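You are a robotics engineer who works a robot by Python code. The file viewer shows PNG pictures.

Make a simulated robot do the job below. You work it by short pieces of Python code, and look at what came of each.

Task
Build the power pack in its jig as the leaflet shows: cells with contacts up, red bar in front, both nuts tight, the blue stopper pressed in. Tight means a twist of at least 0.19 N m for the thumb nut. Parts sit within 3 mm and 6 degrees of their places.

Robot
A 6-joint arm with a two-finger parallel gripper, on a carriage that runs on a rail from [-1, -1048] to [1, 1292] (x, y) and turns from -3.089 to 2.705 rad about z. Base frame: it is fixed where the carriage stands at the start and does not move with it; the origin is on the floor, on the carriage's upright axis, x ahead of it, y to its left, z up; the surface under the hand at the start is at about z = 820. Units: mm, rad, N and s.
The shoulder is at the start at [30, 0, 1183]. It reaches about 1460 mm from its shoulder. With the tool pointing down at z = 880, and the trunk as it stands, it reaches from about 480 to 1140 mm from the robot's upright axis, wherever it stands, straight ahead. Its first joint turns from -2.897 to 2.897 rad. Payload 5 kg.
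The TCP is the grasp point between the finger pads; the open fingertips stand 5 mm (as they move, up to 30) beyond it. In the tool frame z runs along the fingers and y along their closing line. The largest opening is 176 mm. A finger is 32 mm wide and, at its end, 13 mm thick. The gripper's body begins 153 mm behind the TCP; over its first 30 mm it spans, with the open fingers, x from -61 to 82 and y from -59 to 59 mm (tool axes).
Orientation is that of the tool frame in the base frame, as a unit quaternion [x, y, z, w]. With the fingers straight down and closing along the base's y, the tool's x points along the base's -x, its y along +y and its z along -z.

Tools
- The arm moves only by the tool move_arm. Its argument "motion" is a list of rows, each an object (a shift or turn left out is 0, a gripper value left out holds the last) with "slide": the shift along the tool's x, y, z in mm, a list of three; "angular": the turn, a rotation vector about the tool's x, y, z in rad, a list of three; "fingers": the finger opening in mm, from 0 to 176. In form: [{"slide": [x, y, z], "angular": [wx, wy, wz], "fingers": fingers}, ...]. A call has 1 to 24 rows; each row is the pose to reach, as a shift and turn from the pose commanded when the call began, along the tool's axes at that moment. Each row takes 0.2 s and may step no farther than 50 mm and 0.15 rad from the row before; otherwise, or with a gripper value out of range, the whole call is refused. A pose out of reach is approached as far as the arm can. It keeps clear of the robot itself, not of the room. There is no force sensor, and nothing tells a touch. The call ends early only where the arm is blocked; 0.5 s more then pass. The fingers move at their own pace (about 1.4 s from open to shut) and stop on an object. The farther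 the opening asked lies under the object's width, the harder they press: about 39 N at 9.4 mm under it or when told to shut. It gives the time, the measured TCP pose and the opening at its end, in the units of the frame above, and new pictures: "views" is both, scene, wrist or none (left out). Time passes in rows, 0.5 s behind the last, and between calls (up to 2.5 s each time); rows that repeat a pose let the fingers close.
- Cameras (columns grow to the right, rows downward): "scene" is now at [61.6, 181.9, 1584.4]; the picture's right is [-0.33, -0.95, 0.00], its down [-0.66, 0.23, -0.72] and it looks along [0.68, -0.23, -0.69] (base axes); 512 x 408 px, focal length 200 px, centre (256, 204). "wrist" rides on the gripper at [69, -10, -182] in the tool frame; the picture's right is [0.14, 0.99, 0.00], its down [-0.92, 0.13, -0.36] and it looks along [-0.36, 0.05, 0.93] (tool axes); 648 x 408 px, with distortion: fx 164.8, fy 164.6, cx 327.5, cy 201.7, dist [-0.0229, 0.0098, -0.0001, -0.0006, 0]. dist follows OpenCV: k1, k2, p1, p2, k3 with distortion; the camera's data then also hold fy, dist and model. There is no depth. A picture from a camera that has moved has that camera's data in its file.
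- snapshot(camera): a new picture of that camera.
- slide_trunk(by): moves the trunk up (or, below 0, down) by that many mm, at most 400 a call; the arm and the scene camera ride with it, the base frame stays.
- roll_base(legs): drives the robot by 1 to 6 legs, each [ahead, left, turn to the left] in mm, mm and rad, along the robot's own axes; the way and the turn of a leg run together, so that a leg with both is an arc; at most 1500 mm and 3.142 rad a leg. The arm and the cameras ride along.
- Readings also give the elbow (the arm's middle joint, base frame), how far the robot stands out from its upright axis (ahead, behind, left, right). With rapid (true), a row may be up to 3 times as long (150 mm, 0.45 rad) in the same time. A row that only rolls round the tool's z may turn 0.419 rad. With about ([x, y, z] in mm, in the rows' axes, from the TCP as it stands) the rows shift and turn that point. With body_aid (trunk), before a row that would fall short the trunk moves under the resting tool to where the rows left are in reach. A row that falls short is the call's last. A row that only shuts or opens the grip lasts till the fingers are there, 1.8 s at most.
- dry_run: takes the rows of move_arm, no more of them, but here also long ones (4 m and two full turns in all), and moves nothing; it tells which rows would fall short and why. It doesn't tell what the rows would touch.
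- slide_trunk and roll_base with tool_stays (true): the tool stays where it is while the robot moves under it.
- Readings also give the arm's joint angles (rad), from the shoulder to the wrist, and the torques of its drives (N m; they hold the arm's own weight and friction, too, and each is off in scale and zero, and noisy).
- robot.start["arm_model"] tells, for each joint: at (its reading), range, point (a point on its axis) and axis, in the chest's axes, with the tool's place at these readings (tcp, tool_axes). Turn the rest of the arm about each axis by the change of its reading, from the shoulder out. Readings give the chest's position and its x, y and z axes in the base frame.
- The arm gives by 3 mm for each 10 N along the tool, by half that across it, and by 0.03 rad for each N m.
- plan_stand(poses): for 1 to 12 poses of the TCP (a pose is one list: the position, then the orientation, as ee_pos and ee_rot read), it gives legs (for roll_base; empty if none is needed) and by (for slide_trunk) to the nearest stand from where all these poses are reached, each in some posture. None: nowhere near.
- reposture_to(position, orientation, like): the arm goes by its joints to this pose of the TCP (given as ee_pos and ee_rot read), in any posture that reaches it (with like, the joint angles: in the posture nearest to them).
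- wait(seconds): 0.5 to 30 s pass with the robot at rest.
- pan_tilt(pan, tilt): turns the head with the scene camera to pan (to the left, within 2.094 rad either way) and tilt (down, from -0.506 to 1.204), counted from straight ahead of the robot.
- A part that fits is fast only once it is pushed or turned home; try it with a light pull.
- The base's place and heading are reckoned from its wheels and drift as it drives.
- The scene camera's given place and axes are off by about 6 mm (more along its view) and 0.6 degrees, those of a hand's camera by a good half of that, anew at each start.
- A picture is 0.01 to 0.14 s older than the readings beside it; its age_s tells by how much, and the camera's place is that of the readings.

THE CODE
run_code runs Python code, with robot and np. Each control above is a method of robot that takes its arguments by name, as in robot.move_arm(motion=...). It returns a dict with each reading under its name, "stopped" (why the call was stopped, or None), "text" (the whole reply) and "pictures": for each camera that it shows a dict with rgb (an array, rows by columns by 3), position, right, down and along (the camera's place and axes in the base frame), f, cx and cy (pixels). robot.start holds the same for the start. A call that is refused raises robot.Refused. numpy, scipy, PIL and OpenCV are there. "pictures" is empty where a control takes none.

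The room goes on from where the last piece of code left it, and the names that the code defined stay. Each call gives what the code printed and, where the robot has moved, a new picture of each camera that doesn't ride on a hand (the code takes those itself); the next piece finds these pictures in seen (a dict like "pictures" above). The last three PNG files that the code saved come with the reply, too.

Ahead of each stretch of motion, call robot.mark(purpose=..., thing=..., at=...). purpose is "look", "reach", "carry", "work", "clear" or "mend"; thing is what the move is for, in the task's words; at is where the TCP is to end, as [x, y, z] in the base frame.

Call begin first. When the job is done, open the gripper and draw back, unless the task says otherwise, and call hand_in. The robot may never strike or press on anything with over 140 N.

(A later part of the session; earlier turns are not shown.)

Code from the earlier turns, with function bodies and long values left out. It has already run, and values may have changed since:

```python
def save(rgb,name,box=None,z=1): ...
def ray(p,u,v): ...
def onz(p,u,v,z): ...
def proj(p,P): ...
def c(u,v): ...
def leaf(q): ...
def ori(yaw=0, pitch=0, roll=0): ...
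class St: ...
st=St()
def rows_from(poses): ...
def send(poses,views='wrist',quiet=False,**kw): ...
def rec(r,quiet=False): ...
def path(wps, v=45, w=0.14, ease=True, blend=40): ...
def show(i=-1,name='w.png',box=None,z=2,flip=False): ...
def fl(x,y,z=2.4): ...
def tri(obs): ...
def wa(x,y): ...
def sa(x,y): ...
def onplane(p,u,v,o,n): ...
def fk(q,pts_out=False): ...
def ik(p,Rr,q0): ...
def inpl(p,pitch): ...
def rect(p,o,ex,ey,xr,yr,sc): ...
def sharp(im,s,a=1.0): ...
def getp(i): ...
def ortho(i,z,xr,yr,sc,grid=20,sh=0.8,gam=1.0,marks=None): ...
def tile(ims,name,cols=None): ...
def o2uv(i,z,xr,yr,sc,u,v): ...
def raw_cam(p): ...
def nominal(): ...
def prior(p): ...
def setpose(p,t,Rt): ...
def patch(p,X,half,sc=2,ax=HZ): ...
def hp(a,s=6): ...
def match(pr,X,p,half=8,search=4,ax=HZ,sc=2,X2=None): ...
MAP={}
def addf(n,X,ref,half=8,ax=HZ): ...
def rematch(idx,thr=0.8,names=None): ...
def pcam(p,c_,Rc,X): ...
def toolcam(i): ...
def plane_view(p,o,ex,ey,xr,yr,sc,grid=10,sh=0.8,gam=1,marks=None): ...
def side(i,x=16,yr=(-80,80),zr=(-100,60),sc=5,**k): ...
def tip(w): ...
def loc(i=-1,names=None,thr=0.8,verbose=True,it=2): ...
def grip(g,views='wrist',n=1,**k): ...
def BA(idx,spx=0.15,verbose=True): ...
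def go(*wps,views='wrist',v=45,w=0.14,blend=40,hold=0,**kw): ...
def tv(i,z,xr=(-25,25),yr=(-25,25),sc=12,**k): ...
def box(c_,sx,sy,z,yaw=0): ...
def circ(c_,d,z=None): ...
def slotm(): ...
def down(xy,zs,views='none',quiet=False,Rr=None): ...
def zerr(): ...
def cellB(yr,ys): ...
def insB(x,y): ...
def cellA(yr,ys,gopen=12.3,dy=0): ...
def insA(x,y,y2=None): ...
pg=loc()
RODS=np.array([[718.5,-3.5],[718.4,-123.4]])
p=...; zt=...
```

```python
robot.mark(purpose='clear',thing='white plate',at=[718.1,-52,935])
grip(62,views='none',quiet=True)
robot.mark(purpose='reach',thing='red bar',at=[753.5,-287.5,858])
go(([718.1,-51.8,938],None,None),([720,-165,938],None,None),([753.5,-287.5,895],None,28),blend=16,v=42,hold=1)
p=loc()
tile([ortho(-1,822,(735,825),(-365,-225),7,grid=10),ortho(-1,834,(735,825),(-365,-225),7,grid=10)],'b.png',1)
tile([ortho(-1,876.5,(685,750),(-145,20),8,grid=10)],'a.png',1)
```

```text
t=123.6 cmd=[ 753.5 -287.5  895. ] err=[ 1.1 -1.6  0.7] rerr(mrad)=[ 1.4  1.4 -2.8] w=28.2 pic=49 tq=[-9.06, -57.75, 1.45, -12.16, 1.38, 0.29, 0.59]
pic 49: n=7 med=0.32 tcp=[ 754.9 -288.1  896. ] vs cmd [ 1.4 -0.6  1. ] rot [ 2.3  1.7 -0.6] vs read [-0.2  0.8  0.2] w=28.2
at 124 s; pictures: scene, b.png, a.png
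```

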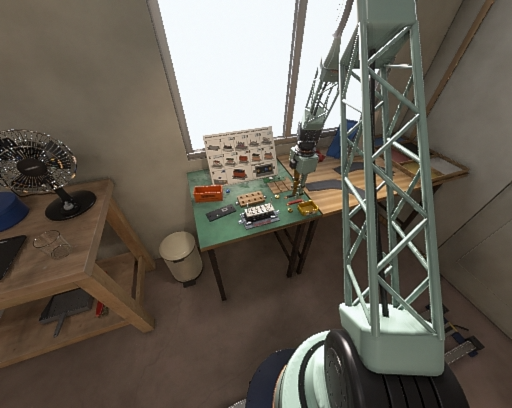

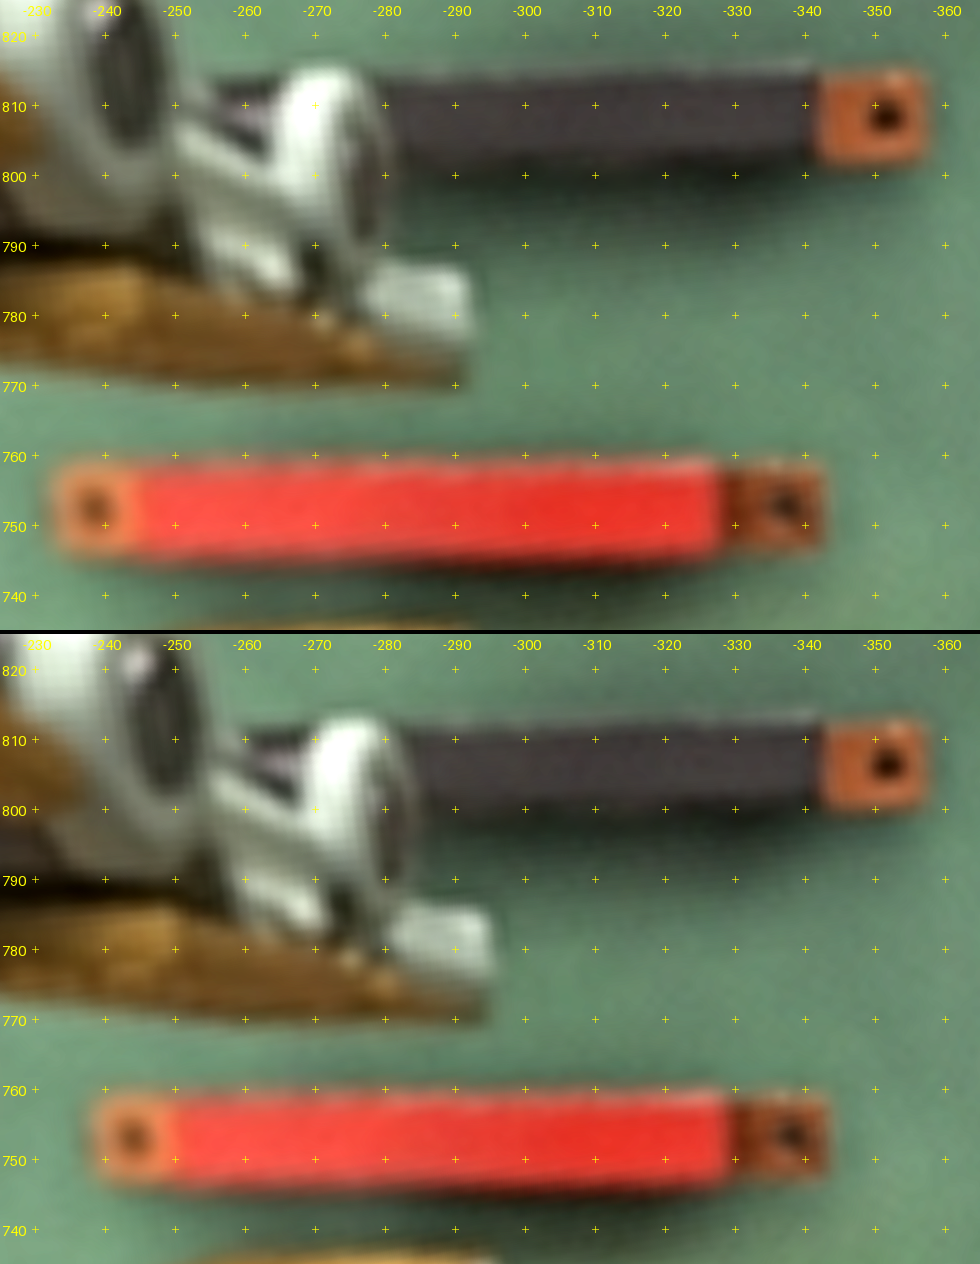

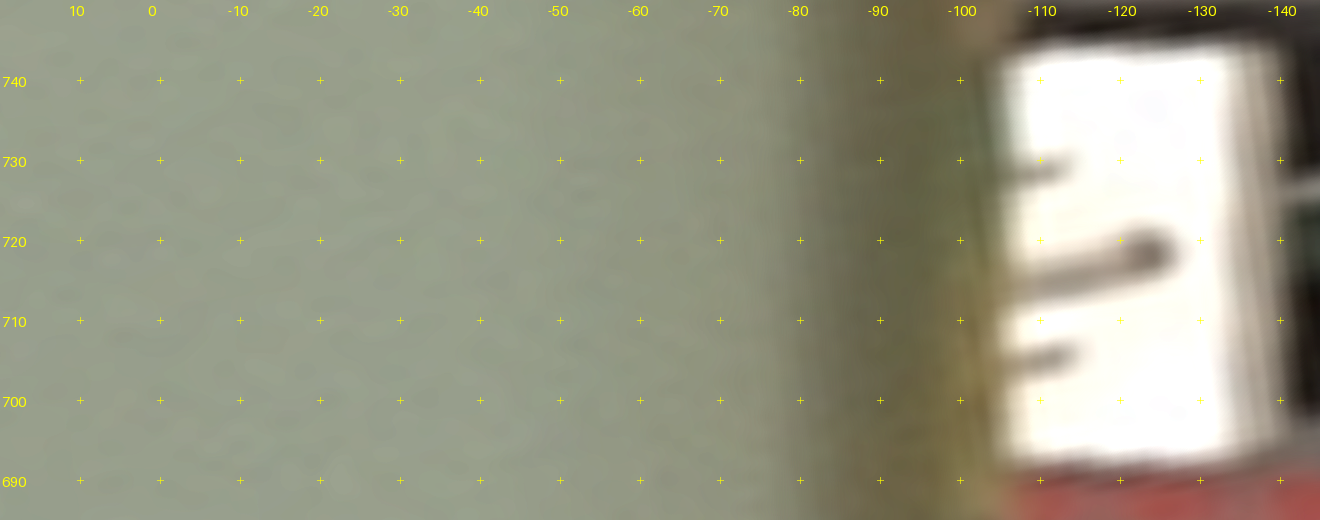

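```python
go(([752.4,-287.9,854.5],None,None),v=22,views='none')
grip(5,quiet=True); print('held',st.r['width']); pg=loc()
for n in ('redL','redL2'): MAP[n]['until']=49
tile([ortho(-1,823.5,(735,770),(-355,-220),9,grid=5)],'b.png')
robot.mark(purpose='carry',thing='red bar',at=[706.5,-63.4,916])
go(([752.4,-287.9,900],None,None),([735,-225,985],None,None),([706.5,-63.2,984],None,None),([706.5,-63.2,927],None,None),blend=22,v=42,hold=2)
p=loc(); zt=823.5+p['tp'][2]-pg['tp'][2]; print(zt)
tile([ortho(-1,zt,(685,750),(-145,20),9,grid=5),ortho(-1,876.5,(685,750),(-145,20),9,grid=5,gam=1.3)],'a.png',1)
```

```text
t=124.7 cmd=[ 752.4 -287.9  854.5] err=[ 0.5 -1.9 -0.4] rerr(mrad)=[ 0.   0.  -1.4] w=28.2 pic=None tq=[-8.71, -60.3, 1.74, -10.93, 1.1, 0.12, 0.63]
held 12.3
pic 50: n=5 med=0.36 tcp=[ 753.6 -288.5  853.5] vs cmd [ 1.2 -0.6 -1. ] rot [-2.1 -0.8  1.1] vs read [0.4 0.3 0.1] w=12.3
t=128.4 cmd=[706.5 -63.2 927. ] err=[0.7 1.1 0.5] rerr(mrad)=[ 0.   0.  -1.4] w=12.3 pic=51 tq=[-8.47, -50.81, 1.86, -9.55, 1.12, 0.14, 0.57]
pic 51: n=25 med=0.19 tcp=[707.8 -62.5 927.6] vs cmd [1.3 0.7 0.6] rot [-1.   1.5 -1.7] vs read [ 0.3 -0.5 -0.6] w=12.3
897.5332476938518
at 128 s; pictures: scene, b.png, a.png
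```

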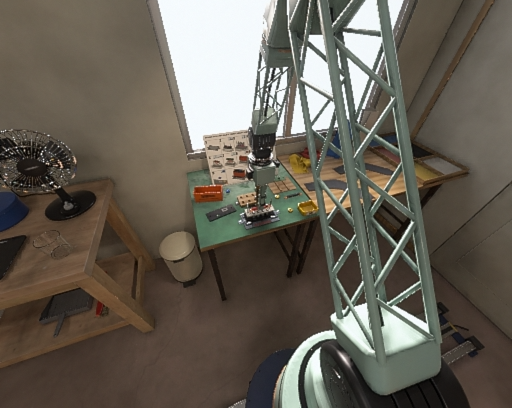

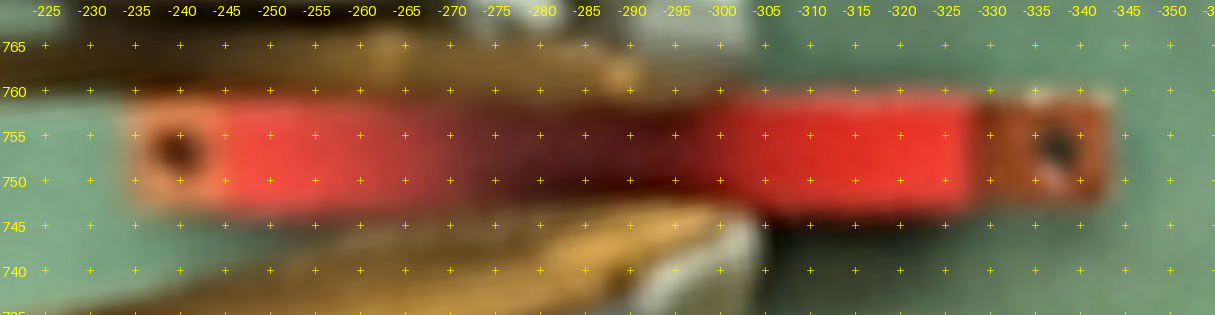

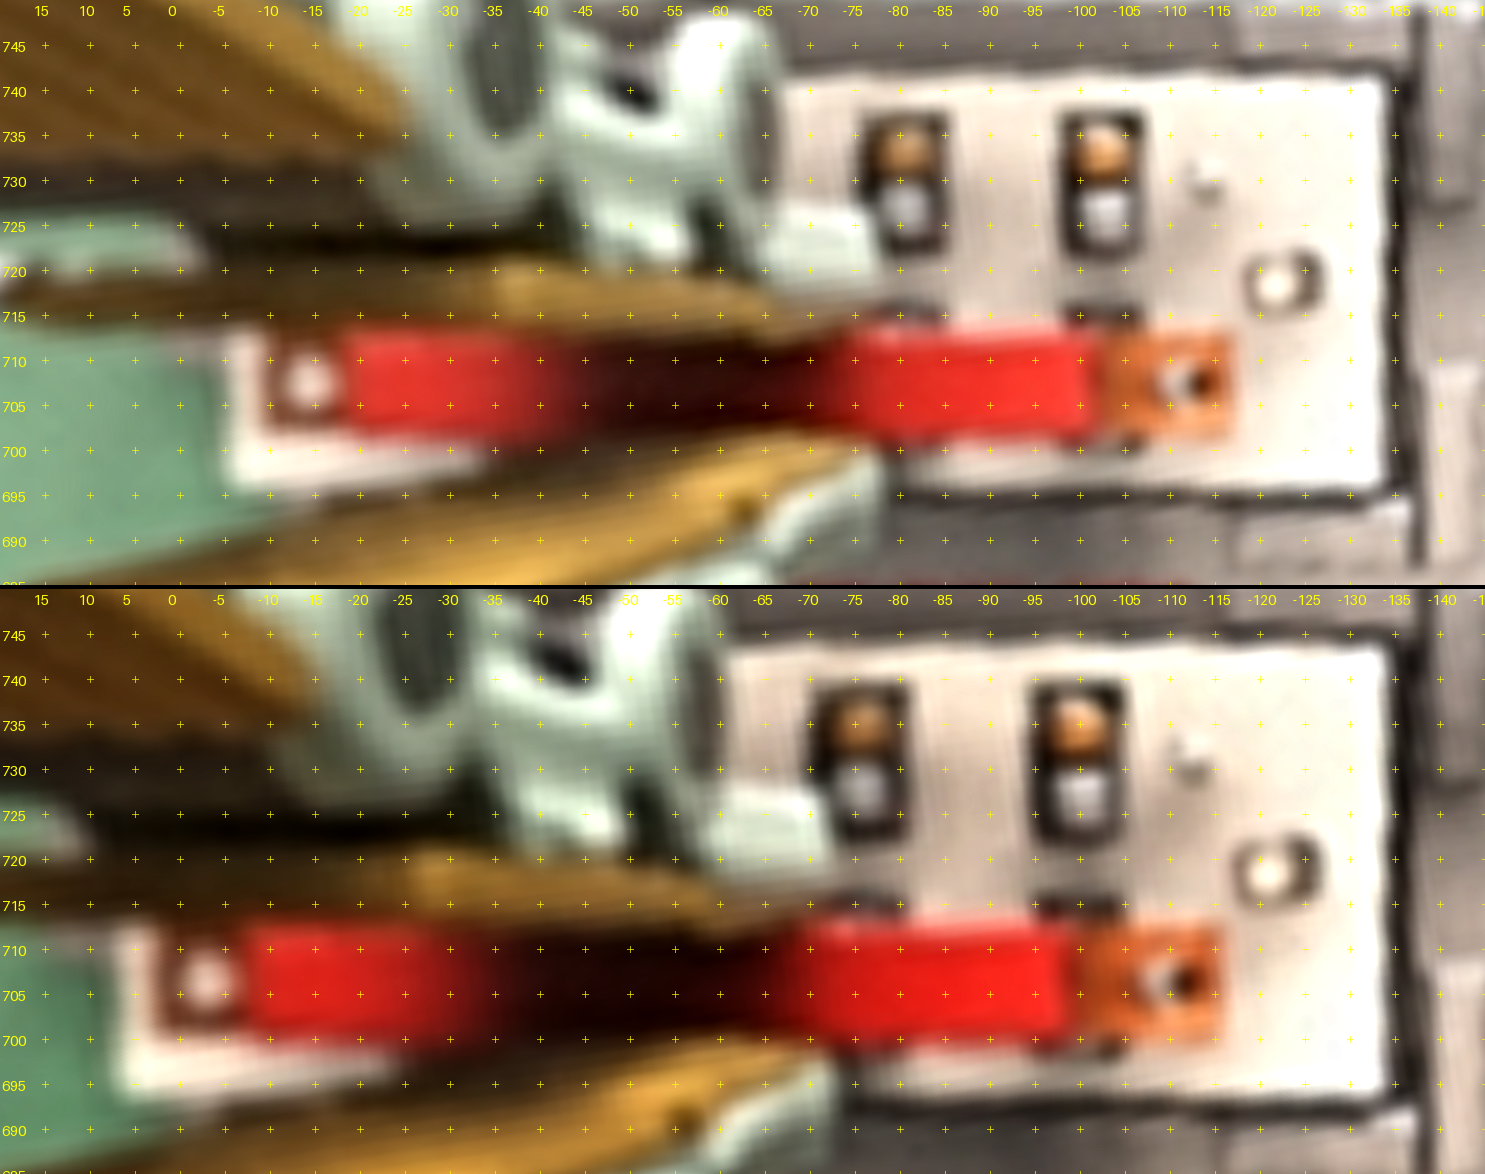

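```python
down((706.1,-64.2),(925.5,923.5,922.5,922.5),'wrist')
p=loc(); zt=823.5+p['tp'][2]-pg['tp'][2]; print(zt)
PIN=[[718.7+a,-63.75+b] for a in(-12,12) for b in(-49,49)]
tile([ortho(-1,zt,(685,750),(-145,20),9,grid=5,marks=[circ([*q,zt],5) for q in PIN]),ortho(-1,876.5,(685,750),(-145,20),9,grid=5,gam=1.3,marks=[[[*q,876.5],[*q,887]] for q in PIN]+[box([718.7,-63.75],50,140,876.5)])],'a.png',1)
```

```text
t=129.3 cmd=[706.1 -64.2 922.5] err=[ 1.1 -0.6 -0.3] rerr(mrad)=[ 0.   0.  -1.4] w=12.3 pic=52 tq=[-9.49, -49.31, 2.0, -10.57, 1.25, 0.26, 0.58]
pic 52: n=24 med=0.15 tcp=[707.3 -64.8 922.7] vs cmd [ 1.2 -0.6  0.2] rot [-0.4  1.5 -1.8] vs read [ 0.3  0.6 -0.4] w=12.3
892.7204679242022
at 129 s; pictures: scene, a.png
```

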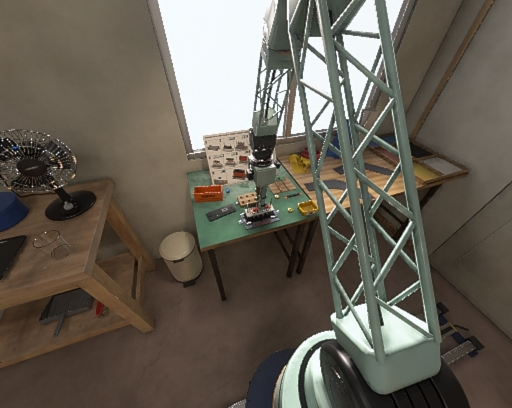

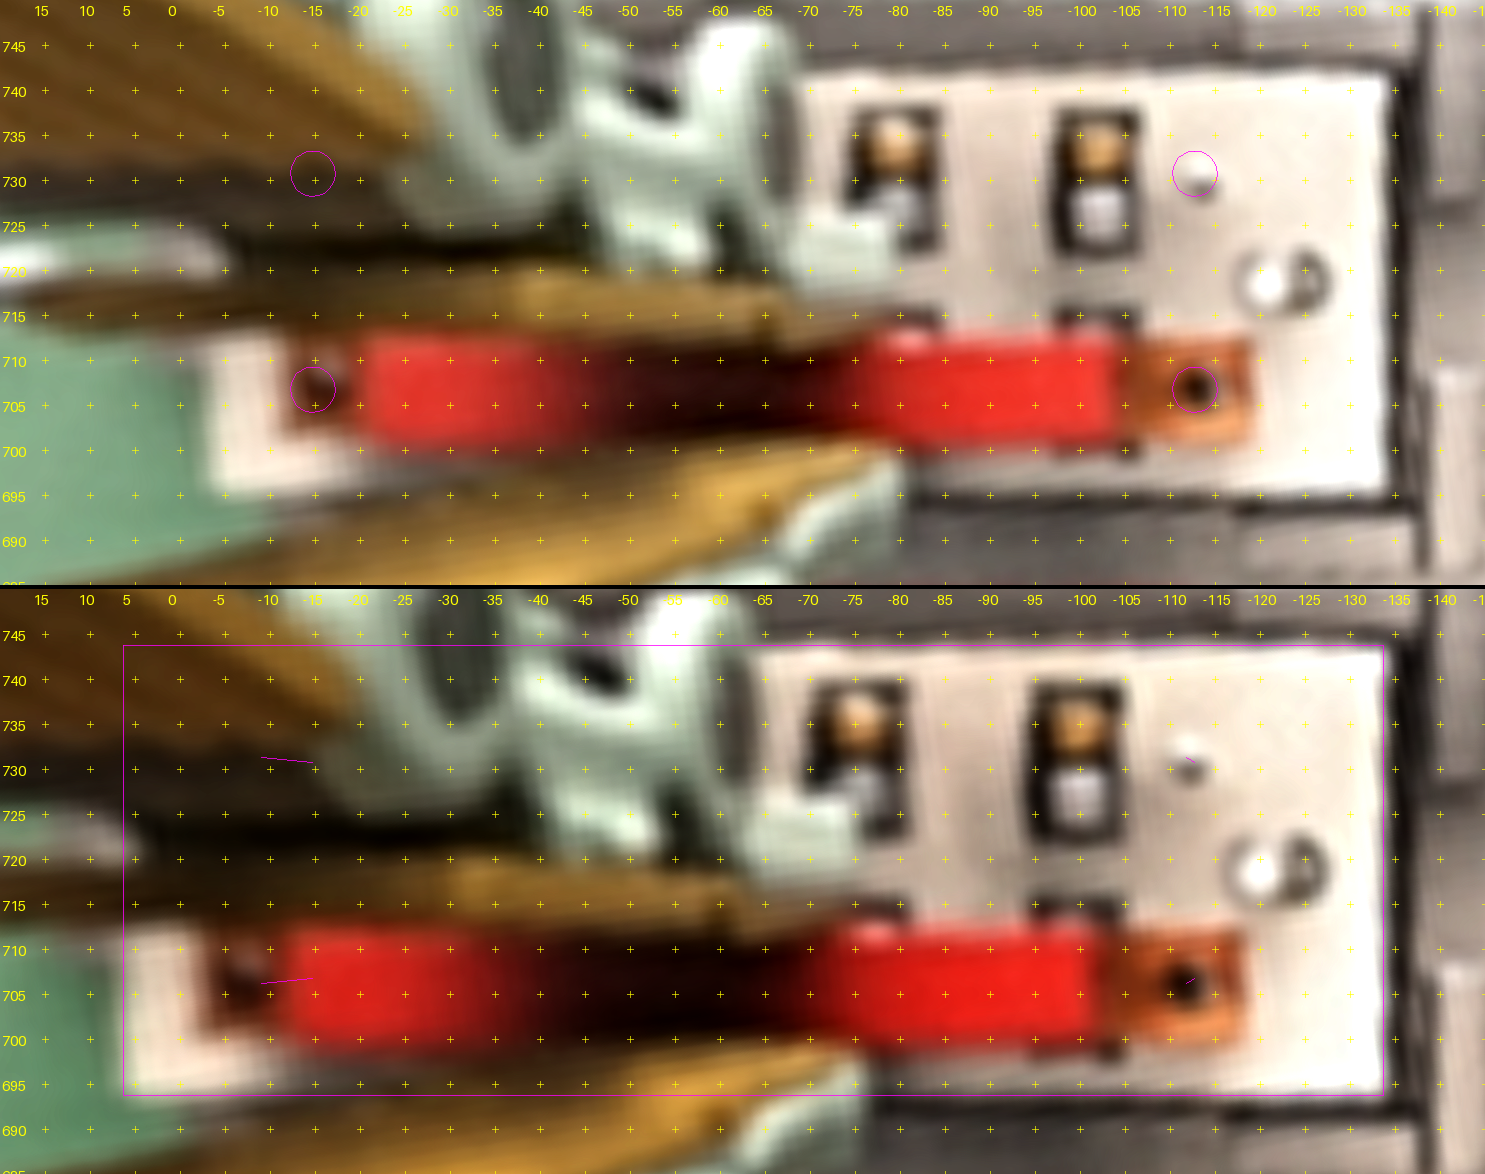

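```python
down((706.0,-63.6),(921,919,917,915,914,914),'wrist')
p=loc(); zt=823.5+p['tp'][2]-pg['tp'][2]; print(zt)
tile([ortho(-1,zt,(685,750),(-145,20),9,grid=5,gam=.7,marks=[circ([*q,zt],5) for q in PIN])],'a.png',1)
```

```text
t=130.5 cmd=[706.  -63.6 914. ] err=[1.  0.6 2.8] rerr(mrad)=[ 0.   0.  -1.4] w=12.3 pic=53 tq=[-9.66, -47.07, 1.54, -8.85, 1.27, -0.01, 0.6]
pic 53: n=22 med=0.15 tcp=[707.4 -63.8 915.8] vs cmd [ 1.4 -0.2  1.8] rot [-1.1  1.6 -1.5] vs read [-0.3 -0.6 -1.2] w=12.3
885.800211242791
at 131 s; pictures: scene, a.png
```

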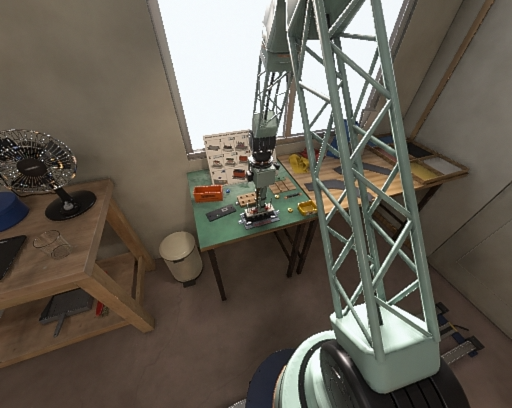

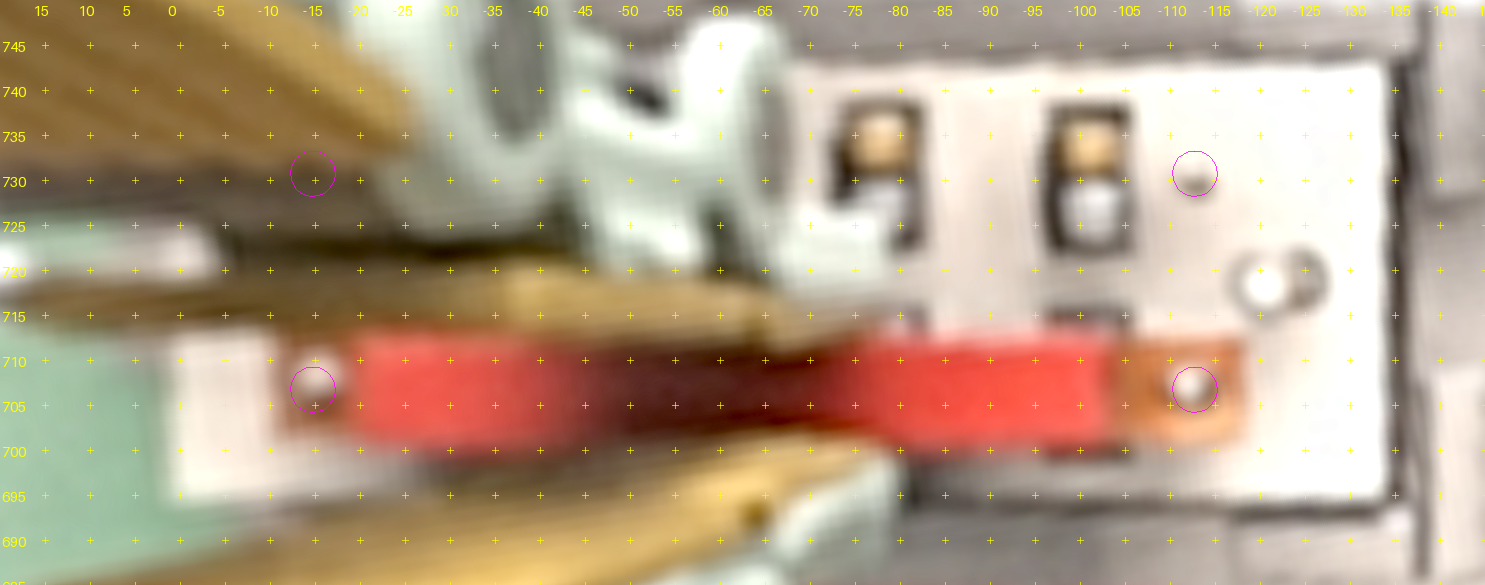

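```python
def tip(w): return 30-(85-np.sqrt(85**2-(w/2-28)**2))
robot.mark(purpose='clear',thing='red bar',at=[706,-63.6,975])
grip(22,views='none',quiet=True)
robot.mark(purpose='reach',thing='black bar',at=[818.3,-302.2,856.5])
go(([706,-63.6,965],None,None),([745,-130,982],ori(65),None),([818.6,-302.2,900],ori(0.8),94),blend=20,v=42,hold=1)
p=loc()
tile([ortho(-1,823.5,(785,835),(-370,-235),9,grid=5),ortho(-1,832,(785,835),(-370,-235),9,grid=5),ortho(-1,894,(685,750),(-145,20),7,grid=10)],'b.png',1)
```

```text
t=134.7 cmd=[ 818.6 -302.2  900. ] err=[ 0.1 -2.1  1.9] rerr(mrad)=[2. 0. 0.] w=93.8 pic=54 tq=[-9.17, -62.34, 1.76, -13.67, 1.12, 0.29, 0.59]
pic 54: n=20 med=0.32 tcp=[ 818.5 -303.6  901.4] vs cmd [-0.1 -1.4  1.4] rot [ 3.6 -1.6  2. ] vs read [ 0.8  0.2 -0.2] w=93.8
at 135 s; pictures: scene, b.png
```

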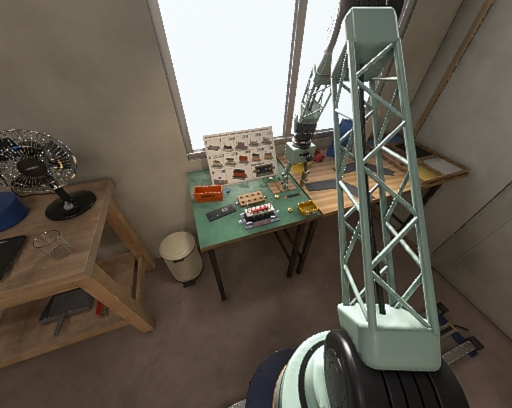

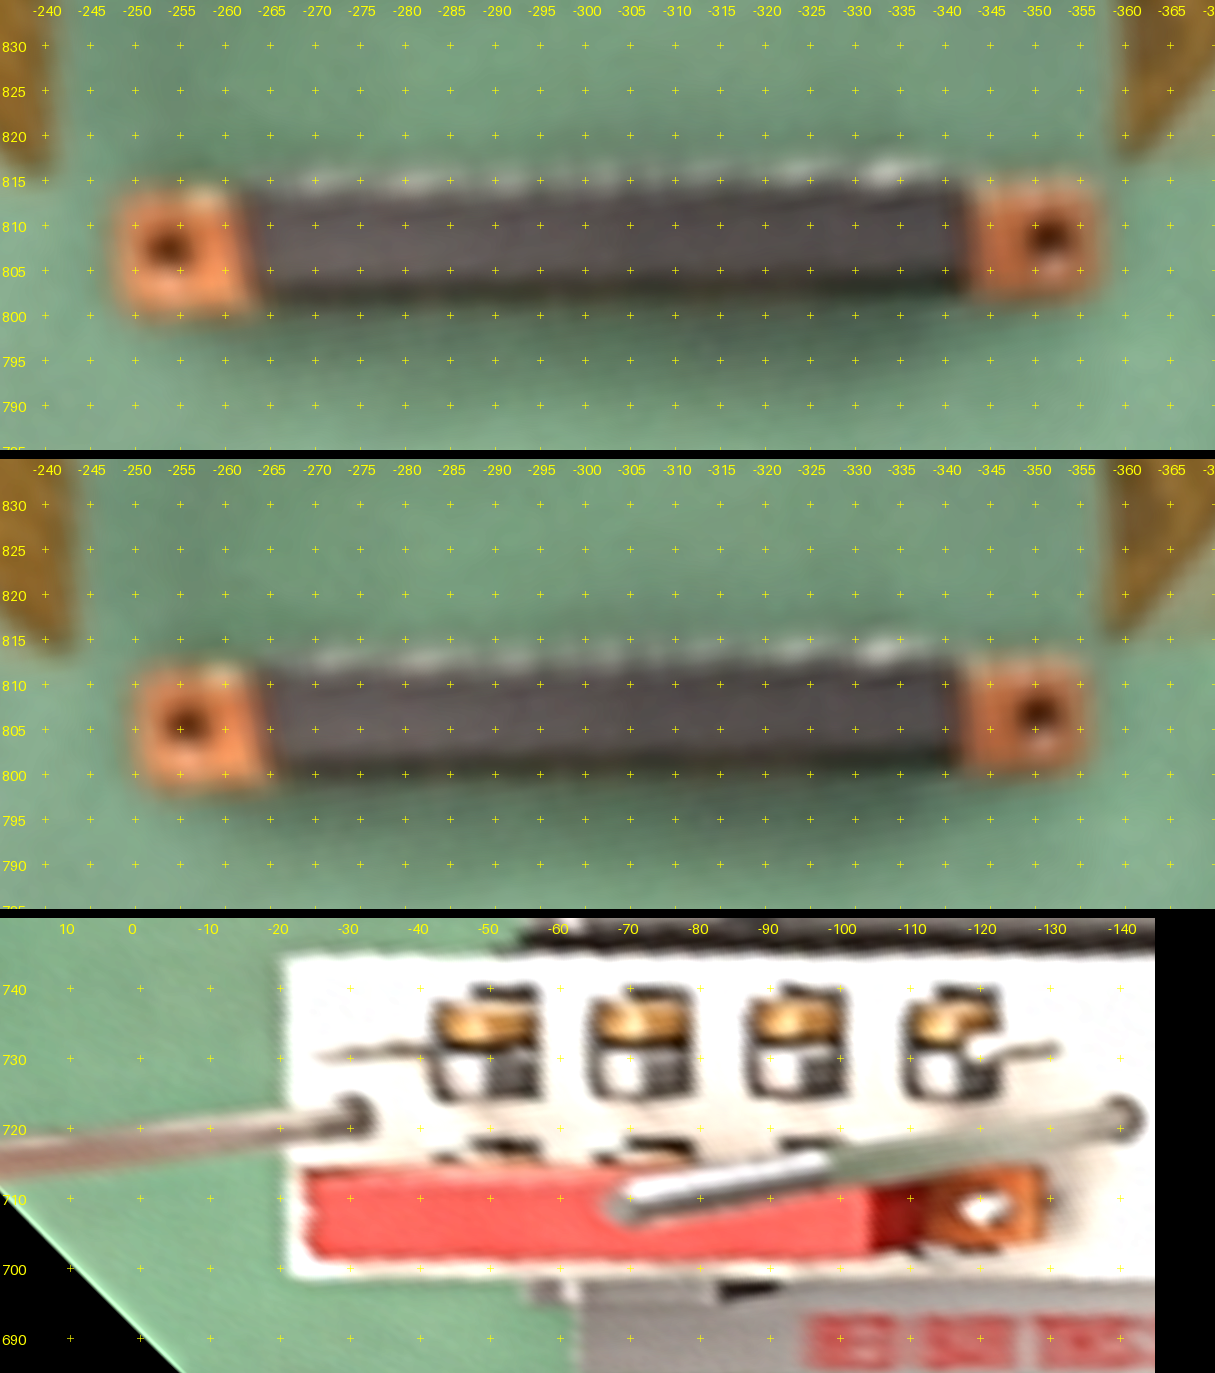

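```python
go(([818.8,-302.2,856],ori(0.7),None),v=22,views='none',hold=1)
grip(72,quiet=True); print('held',st.r['width']); pg=loc()
for n in ('bkL','bkL2'): MAP[n]['until']=54
tile([ortho(-1,832,(785,835),(-370,-235),9,grid=5)],'b.png')
```

```text
t=136.2 cmd=[ 818.8 -302.2  856. ] err=[ 1.1  0.  -0.3] rerr(mrad)=[ 0.  -2.   1.8] w=93.9 pic=None tq=[-8.77, -63.23, 1.73, -12.48, 1.22, 0.23, 0.59]
held 79.8
pic 55: n=18 med=0.51 tcp=[ 819.3 -302.2  856.5] vs cmd [ 0.5 -0.   0.5] rot [ 1.9 -1.7  5. ] vs read [ 0.  -0.2  0.2] w=79.8
at 137 s; pictures: scene, b.png
```

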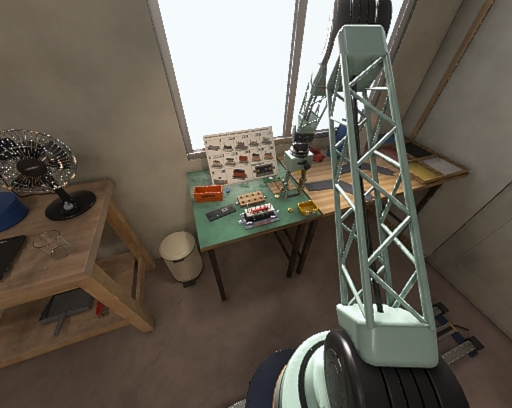

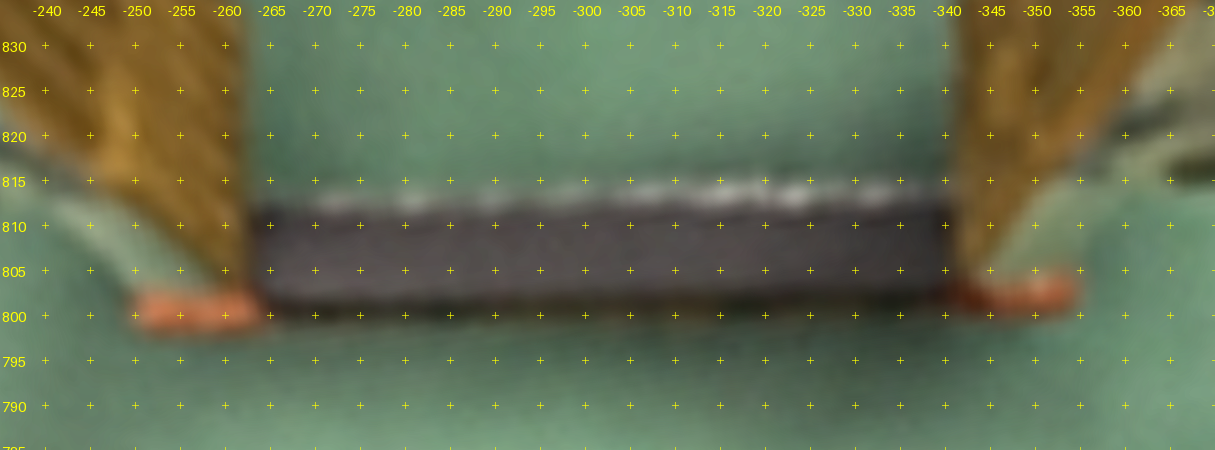

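```python
robot.mark(purpose='carry',thing='black bar',at=[742,-63.7,919])
go(([818.8,-302.2,915],None,None),([785,-110,942],ori(0.2),None),([741.8,-63.7,942],None,None),([741.8,-63.7,929],None,None),blend=22,v=40,hold=2)
p=loc(); zt=832+p['tp'][2]-pg['tp'][2]; print(zt)
tile([ortho(-1,zt,(690,750),(-145,20),9,grid=5,marks=[box([730.7,-63.75],12,80,zt),box([730.7,-63.75],12,108,zt-8.5)]),ortho(-1,876.5,(690,750),(-145,20),9,grid=5,gam=1.3,marks=[box([718.7,-63.75],50,140,876.5),box([706.7,-63.75],12,80,894)])],'a.png',1)
```

```text
t=139.7 cmd=[741.8 -63.7 929. ] err=[0.4 0.4 1.4] rerr(mrad)=[ 0.  -2.  -1.5] w=80.1 pic=56 tq=[-8.92, -52.19, 1.17, -11.29, 1.17, 0.19, 0.52]
pic 56: n=17 med=0.18 tcp=[741.2 -63.7 929.8] vs cmd [-0.6 -0.   0.8] rot [-1.1 -2.2 -2.3] vs read [-0.1 -0.1 -0.2] w=80.1
905.3504883466651
at 140 s; pictures: scene, a.png
```

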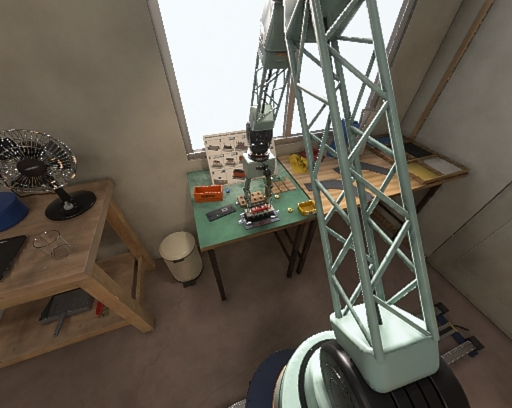

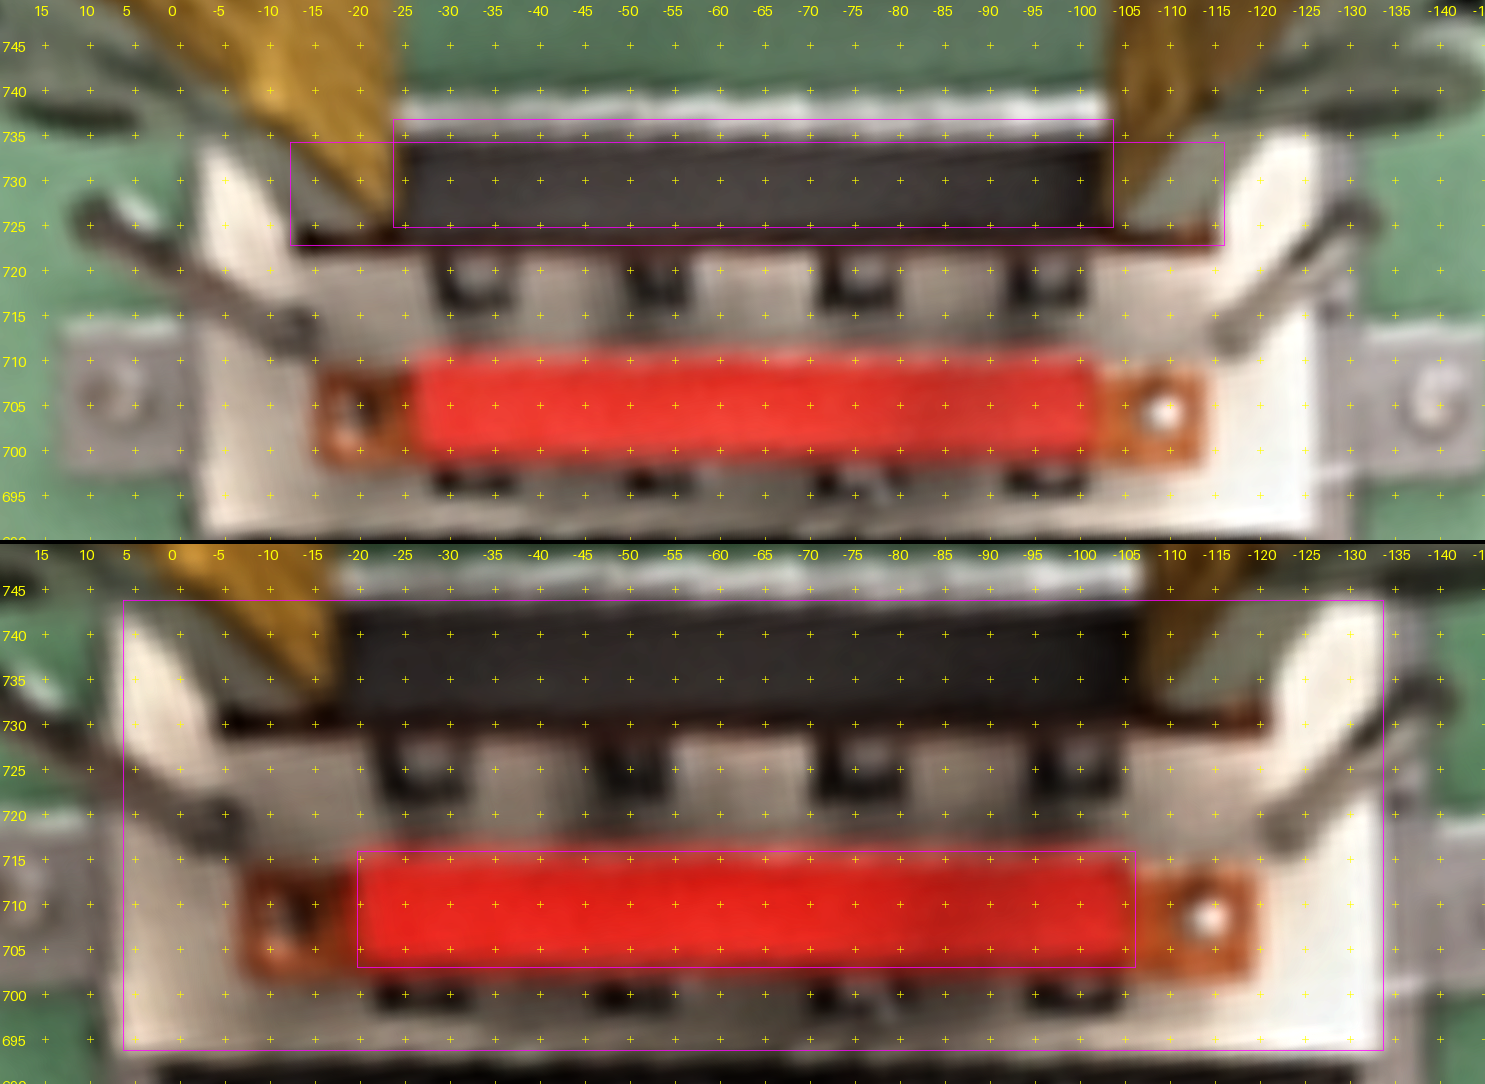

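```python
down((742.0,-63.5),(927.5,925.5,923.5,921.5,919.5,918,918),'wrist')
p=loc(); zt=832+p['tp'][2]-pg['tp'][2]; print(zt)
tile([ortho(-1,894,(690,750),(-145,20),9,grid=5,marks=[box([730.7,-63.5],12,80,894),box([730.7,-63.5],12,108,885.5)])],'a.png',1)
```

```text
t=141.4 cmd=[742.  -63.5 918. ] err=[0.4 1.2 0.7] rerr(mrad)=[ 0.   0.  -1.5] w=80.1 pic=57 tq=[-8.82, -53.32, 2.25, -9.96, 1.3, 0.17, 0.62]
pic 57: n=18 med=0.18 tcp=[742.  -62.9 918.7] vs cmd [-0.   0.6  0.7] rot [-0.5 -1.  -1.3] vs read [ 0.2 -0.3 -0.1] w=80.1
894.1856747711743
at 141 s; pictures: scene, a.png
```

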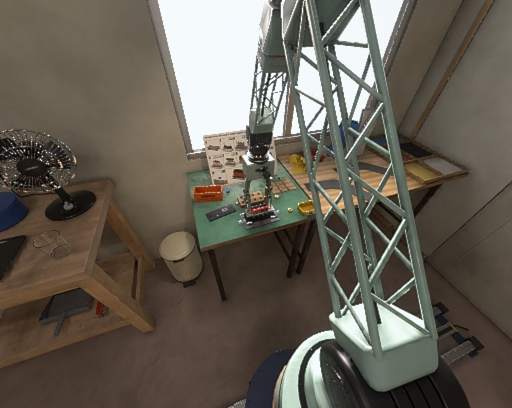

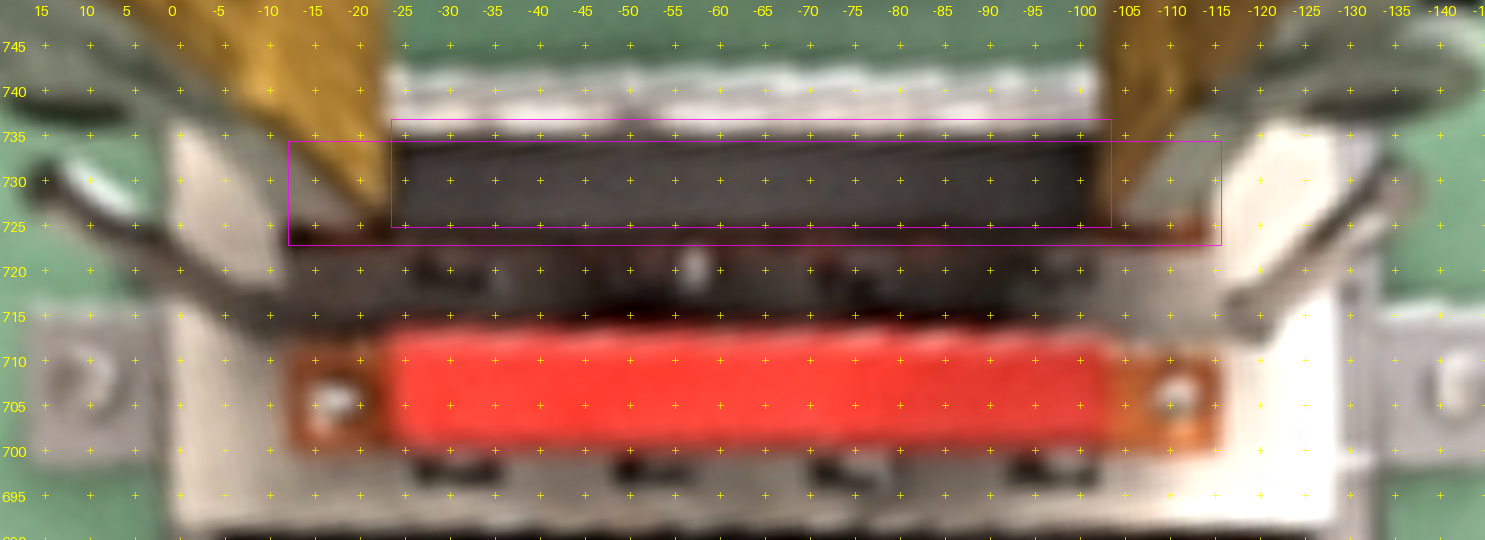

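```python
tile([ortho(i,837,(930,1035),(-345,-170),4.4,grid=10) for i in (0,4,25,44,54,40)],'a.png',2)
```

```text
at 141 s; pictures: a.png
```

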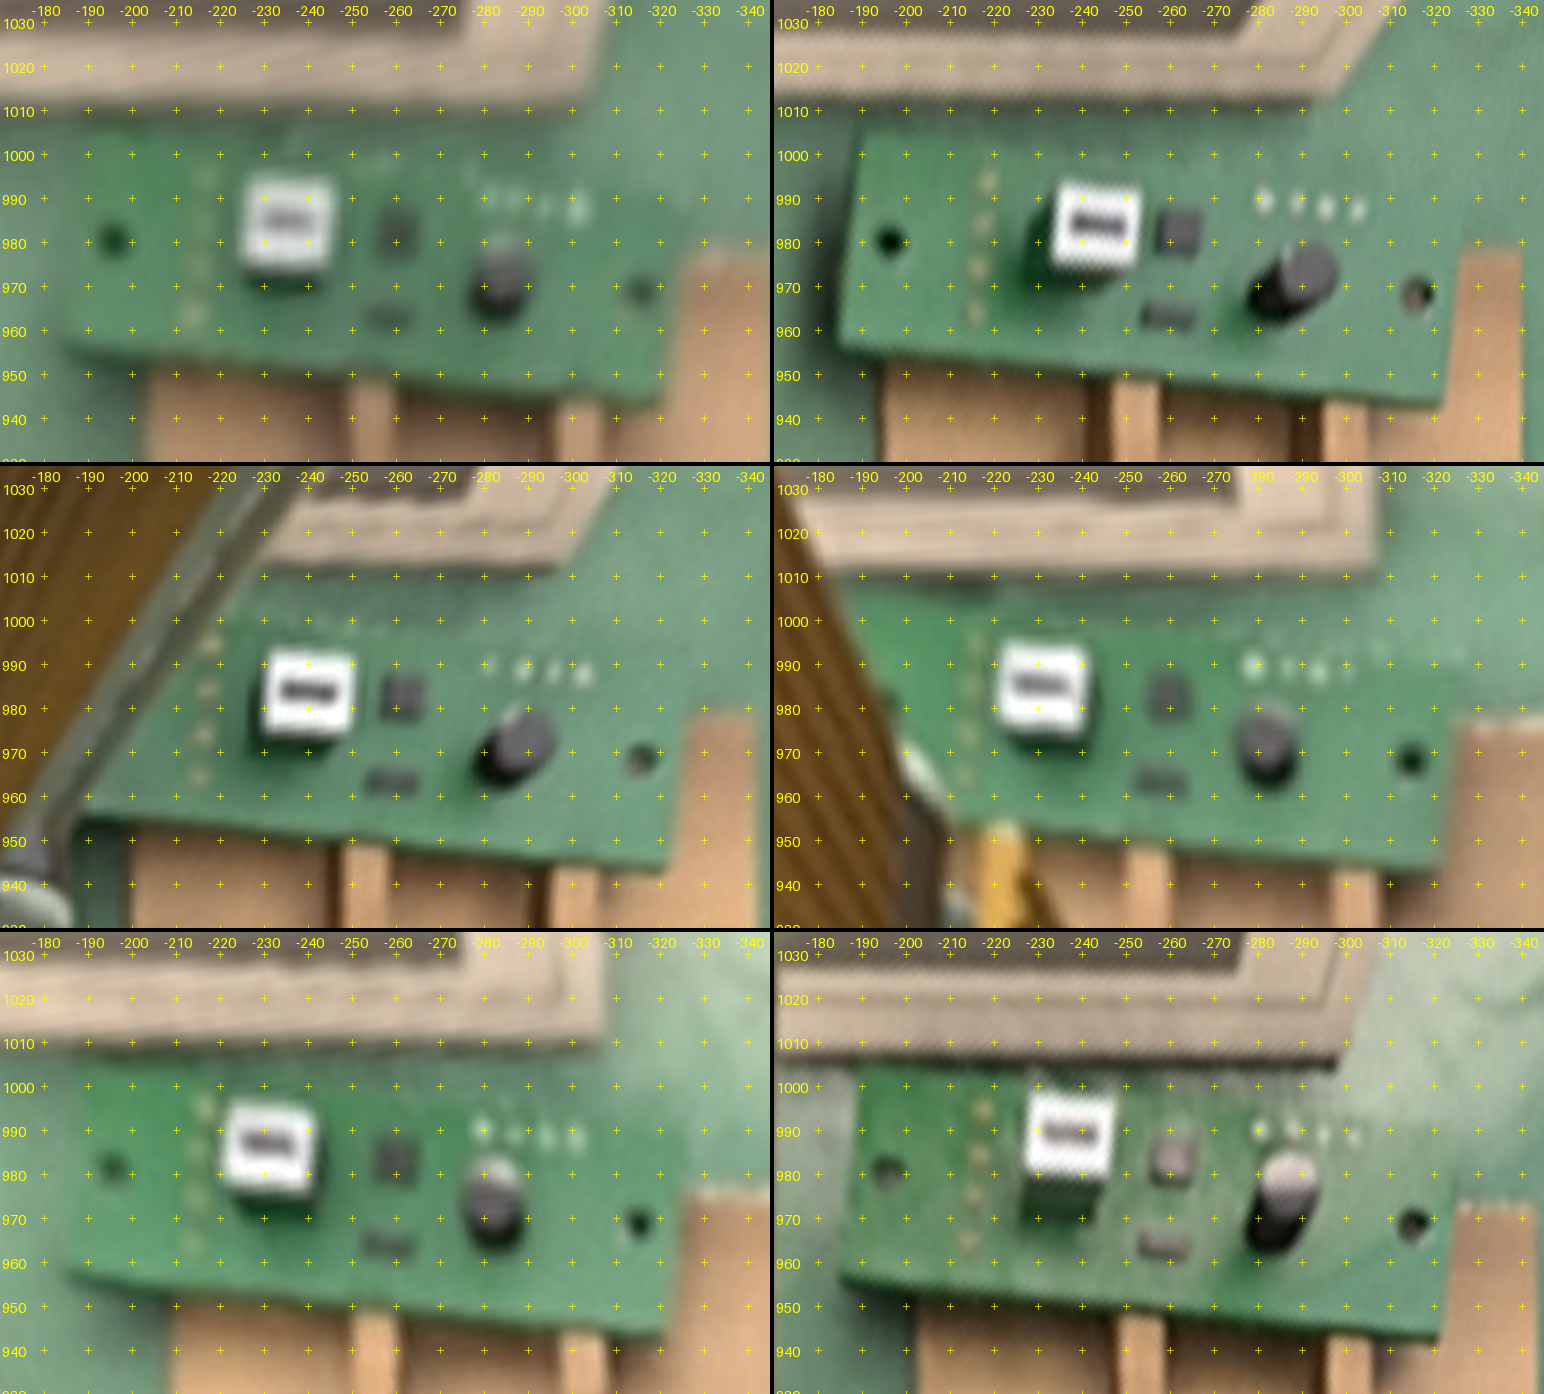

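```python
robot.mark(purpose='clear',thing='black bar',at=[750,-63.5,945])
grip(88,views='none',quiet=True)
robot.mark(purpose='reach',thing='board',at=[971.9,-280.5,863])
go(([743,-63.5,940],None,None),([800,-90,950],ori(-8),None))
p=loc()
tile([ortho(-1,889,(690,750),(-145,20),9,grid=5,marks=[box([730.7,-63.5],12,80,894),box([730.7,-63.5],12,108,885.5)])],'a.png',1)
go(([971.9,-280.5,900],ori(-95.8),58),hold=1)
p=loc()
tile([ortho(-1,837,(925,1035),(-345,-170),8,grid=10,marks=[[p['tp']+p['tR'].apply([a,b,0])+[0,0,835-p['tp'][2]] for a,b in [(16.5,s_*29),(16.5,s_*42),(-16.5,s_*42),(-16.5,s_*29),(16.5,s_*29)]] for s_ in (1,-1)])],'b.png',1)
```

```text
t=143.2 cmd=[800. -90. 950.] err=[-1.4 -0.4 -0.5] rerr(mrad)=[2.4 5.8 3.6] w=87.9 pic=58 tq=[-9.18, -55.74, 2.09, -12.4, 1.25, 0.47, 0.53]
pic 58: n=23 med=0.31 tcp=[799.4 -90.6 949.4] vs cmd [-0.6 -0.6 -0.6] rot [3.9 4.3 2. ] vs read [ 0.8 -0.  -0.3] w=87.9
t=146.4 cmd=[ 971.9 -280.5  900. ] err=[-1.8  0.5 -0.1] rerr(mrad)=[-1.5 -1.3 -0.7] w=58.1 pic=59 tq=[-10.14, -72.21, 1.63, -15.33, 1.18, 0.11, 0.63]
pic 59: n=17 med=0.38 tcp=[ 970.4 -279.5  899.4] vs cmd [-1.5  1.  -0.6] rot [-3.4 -2.3 -0.1] vs read [ 0.1 -0.  -0.4] w=58.1
at 146 s; pictures: scene, a.png, b.png
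```

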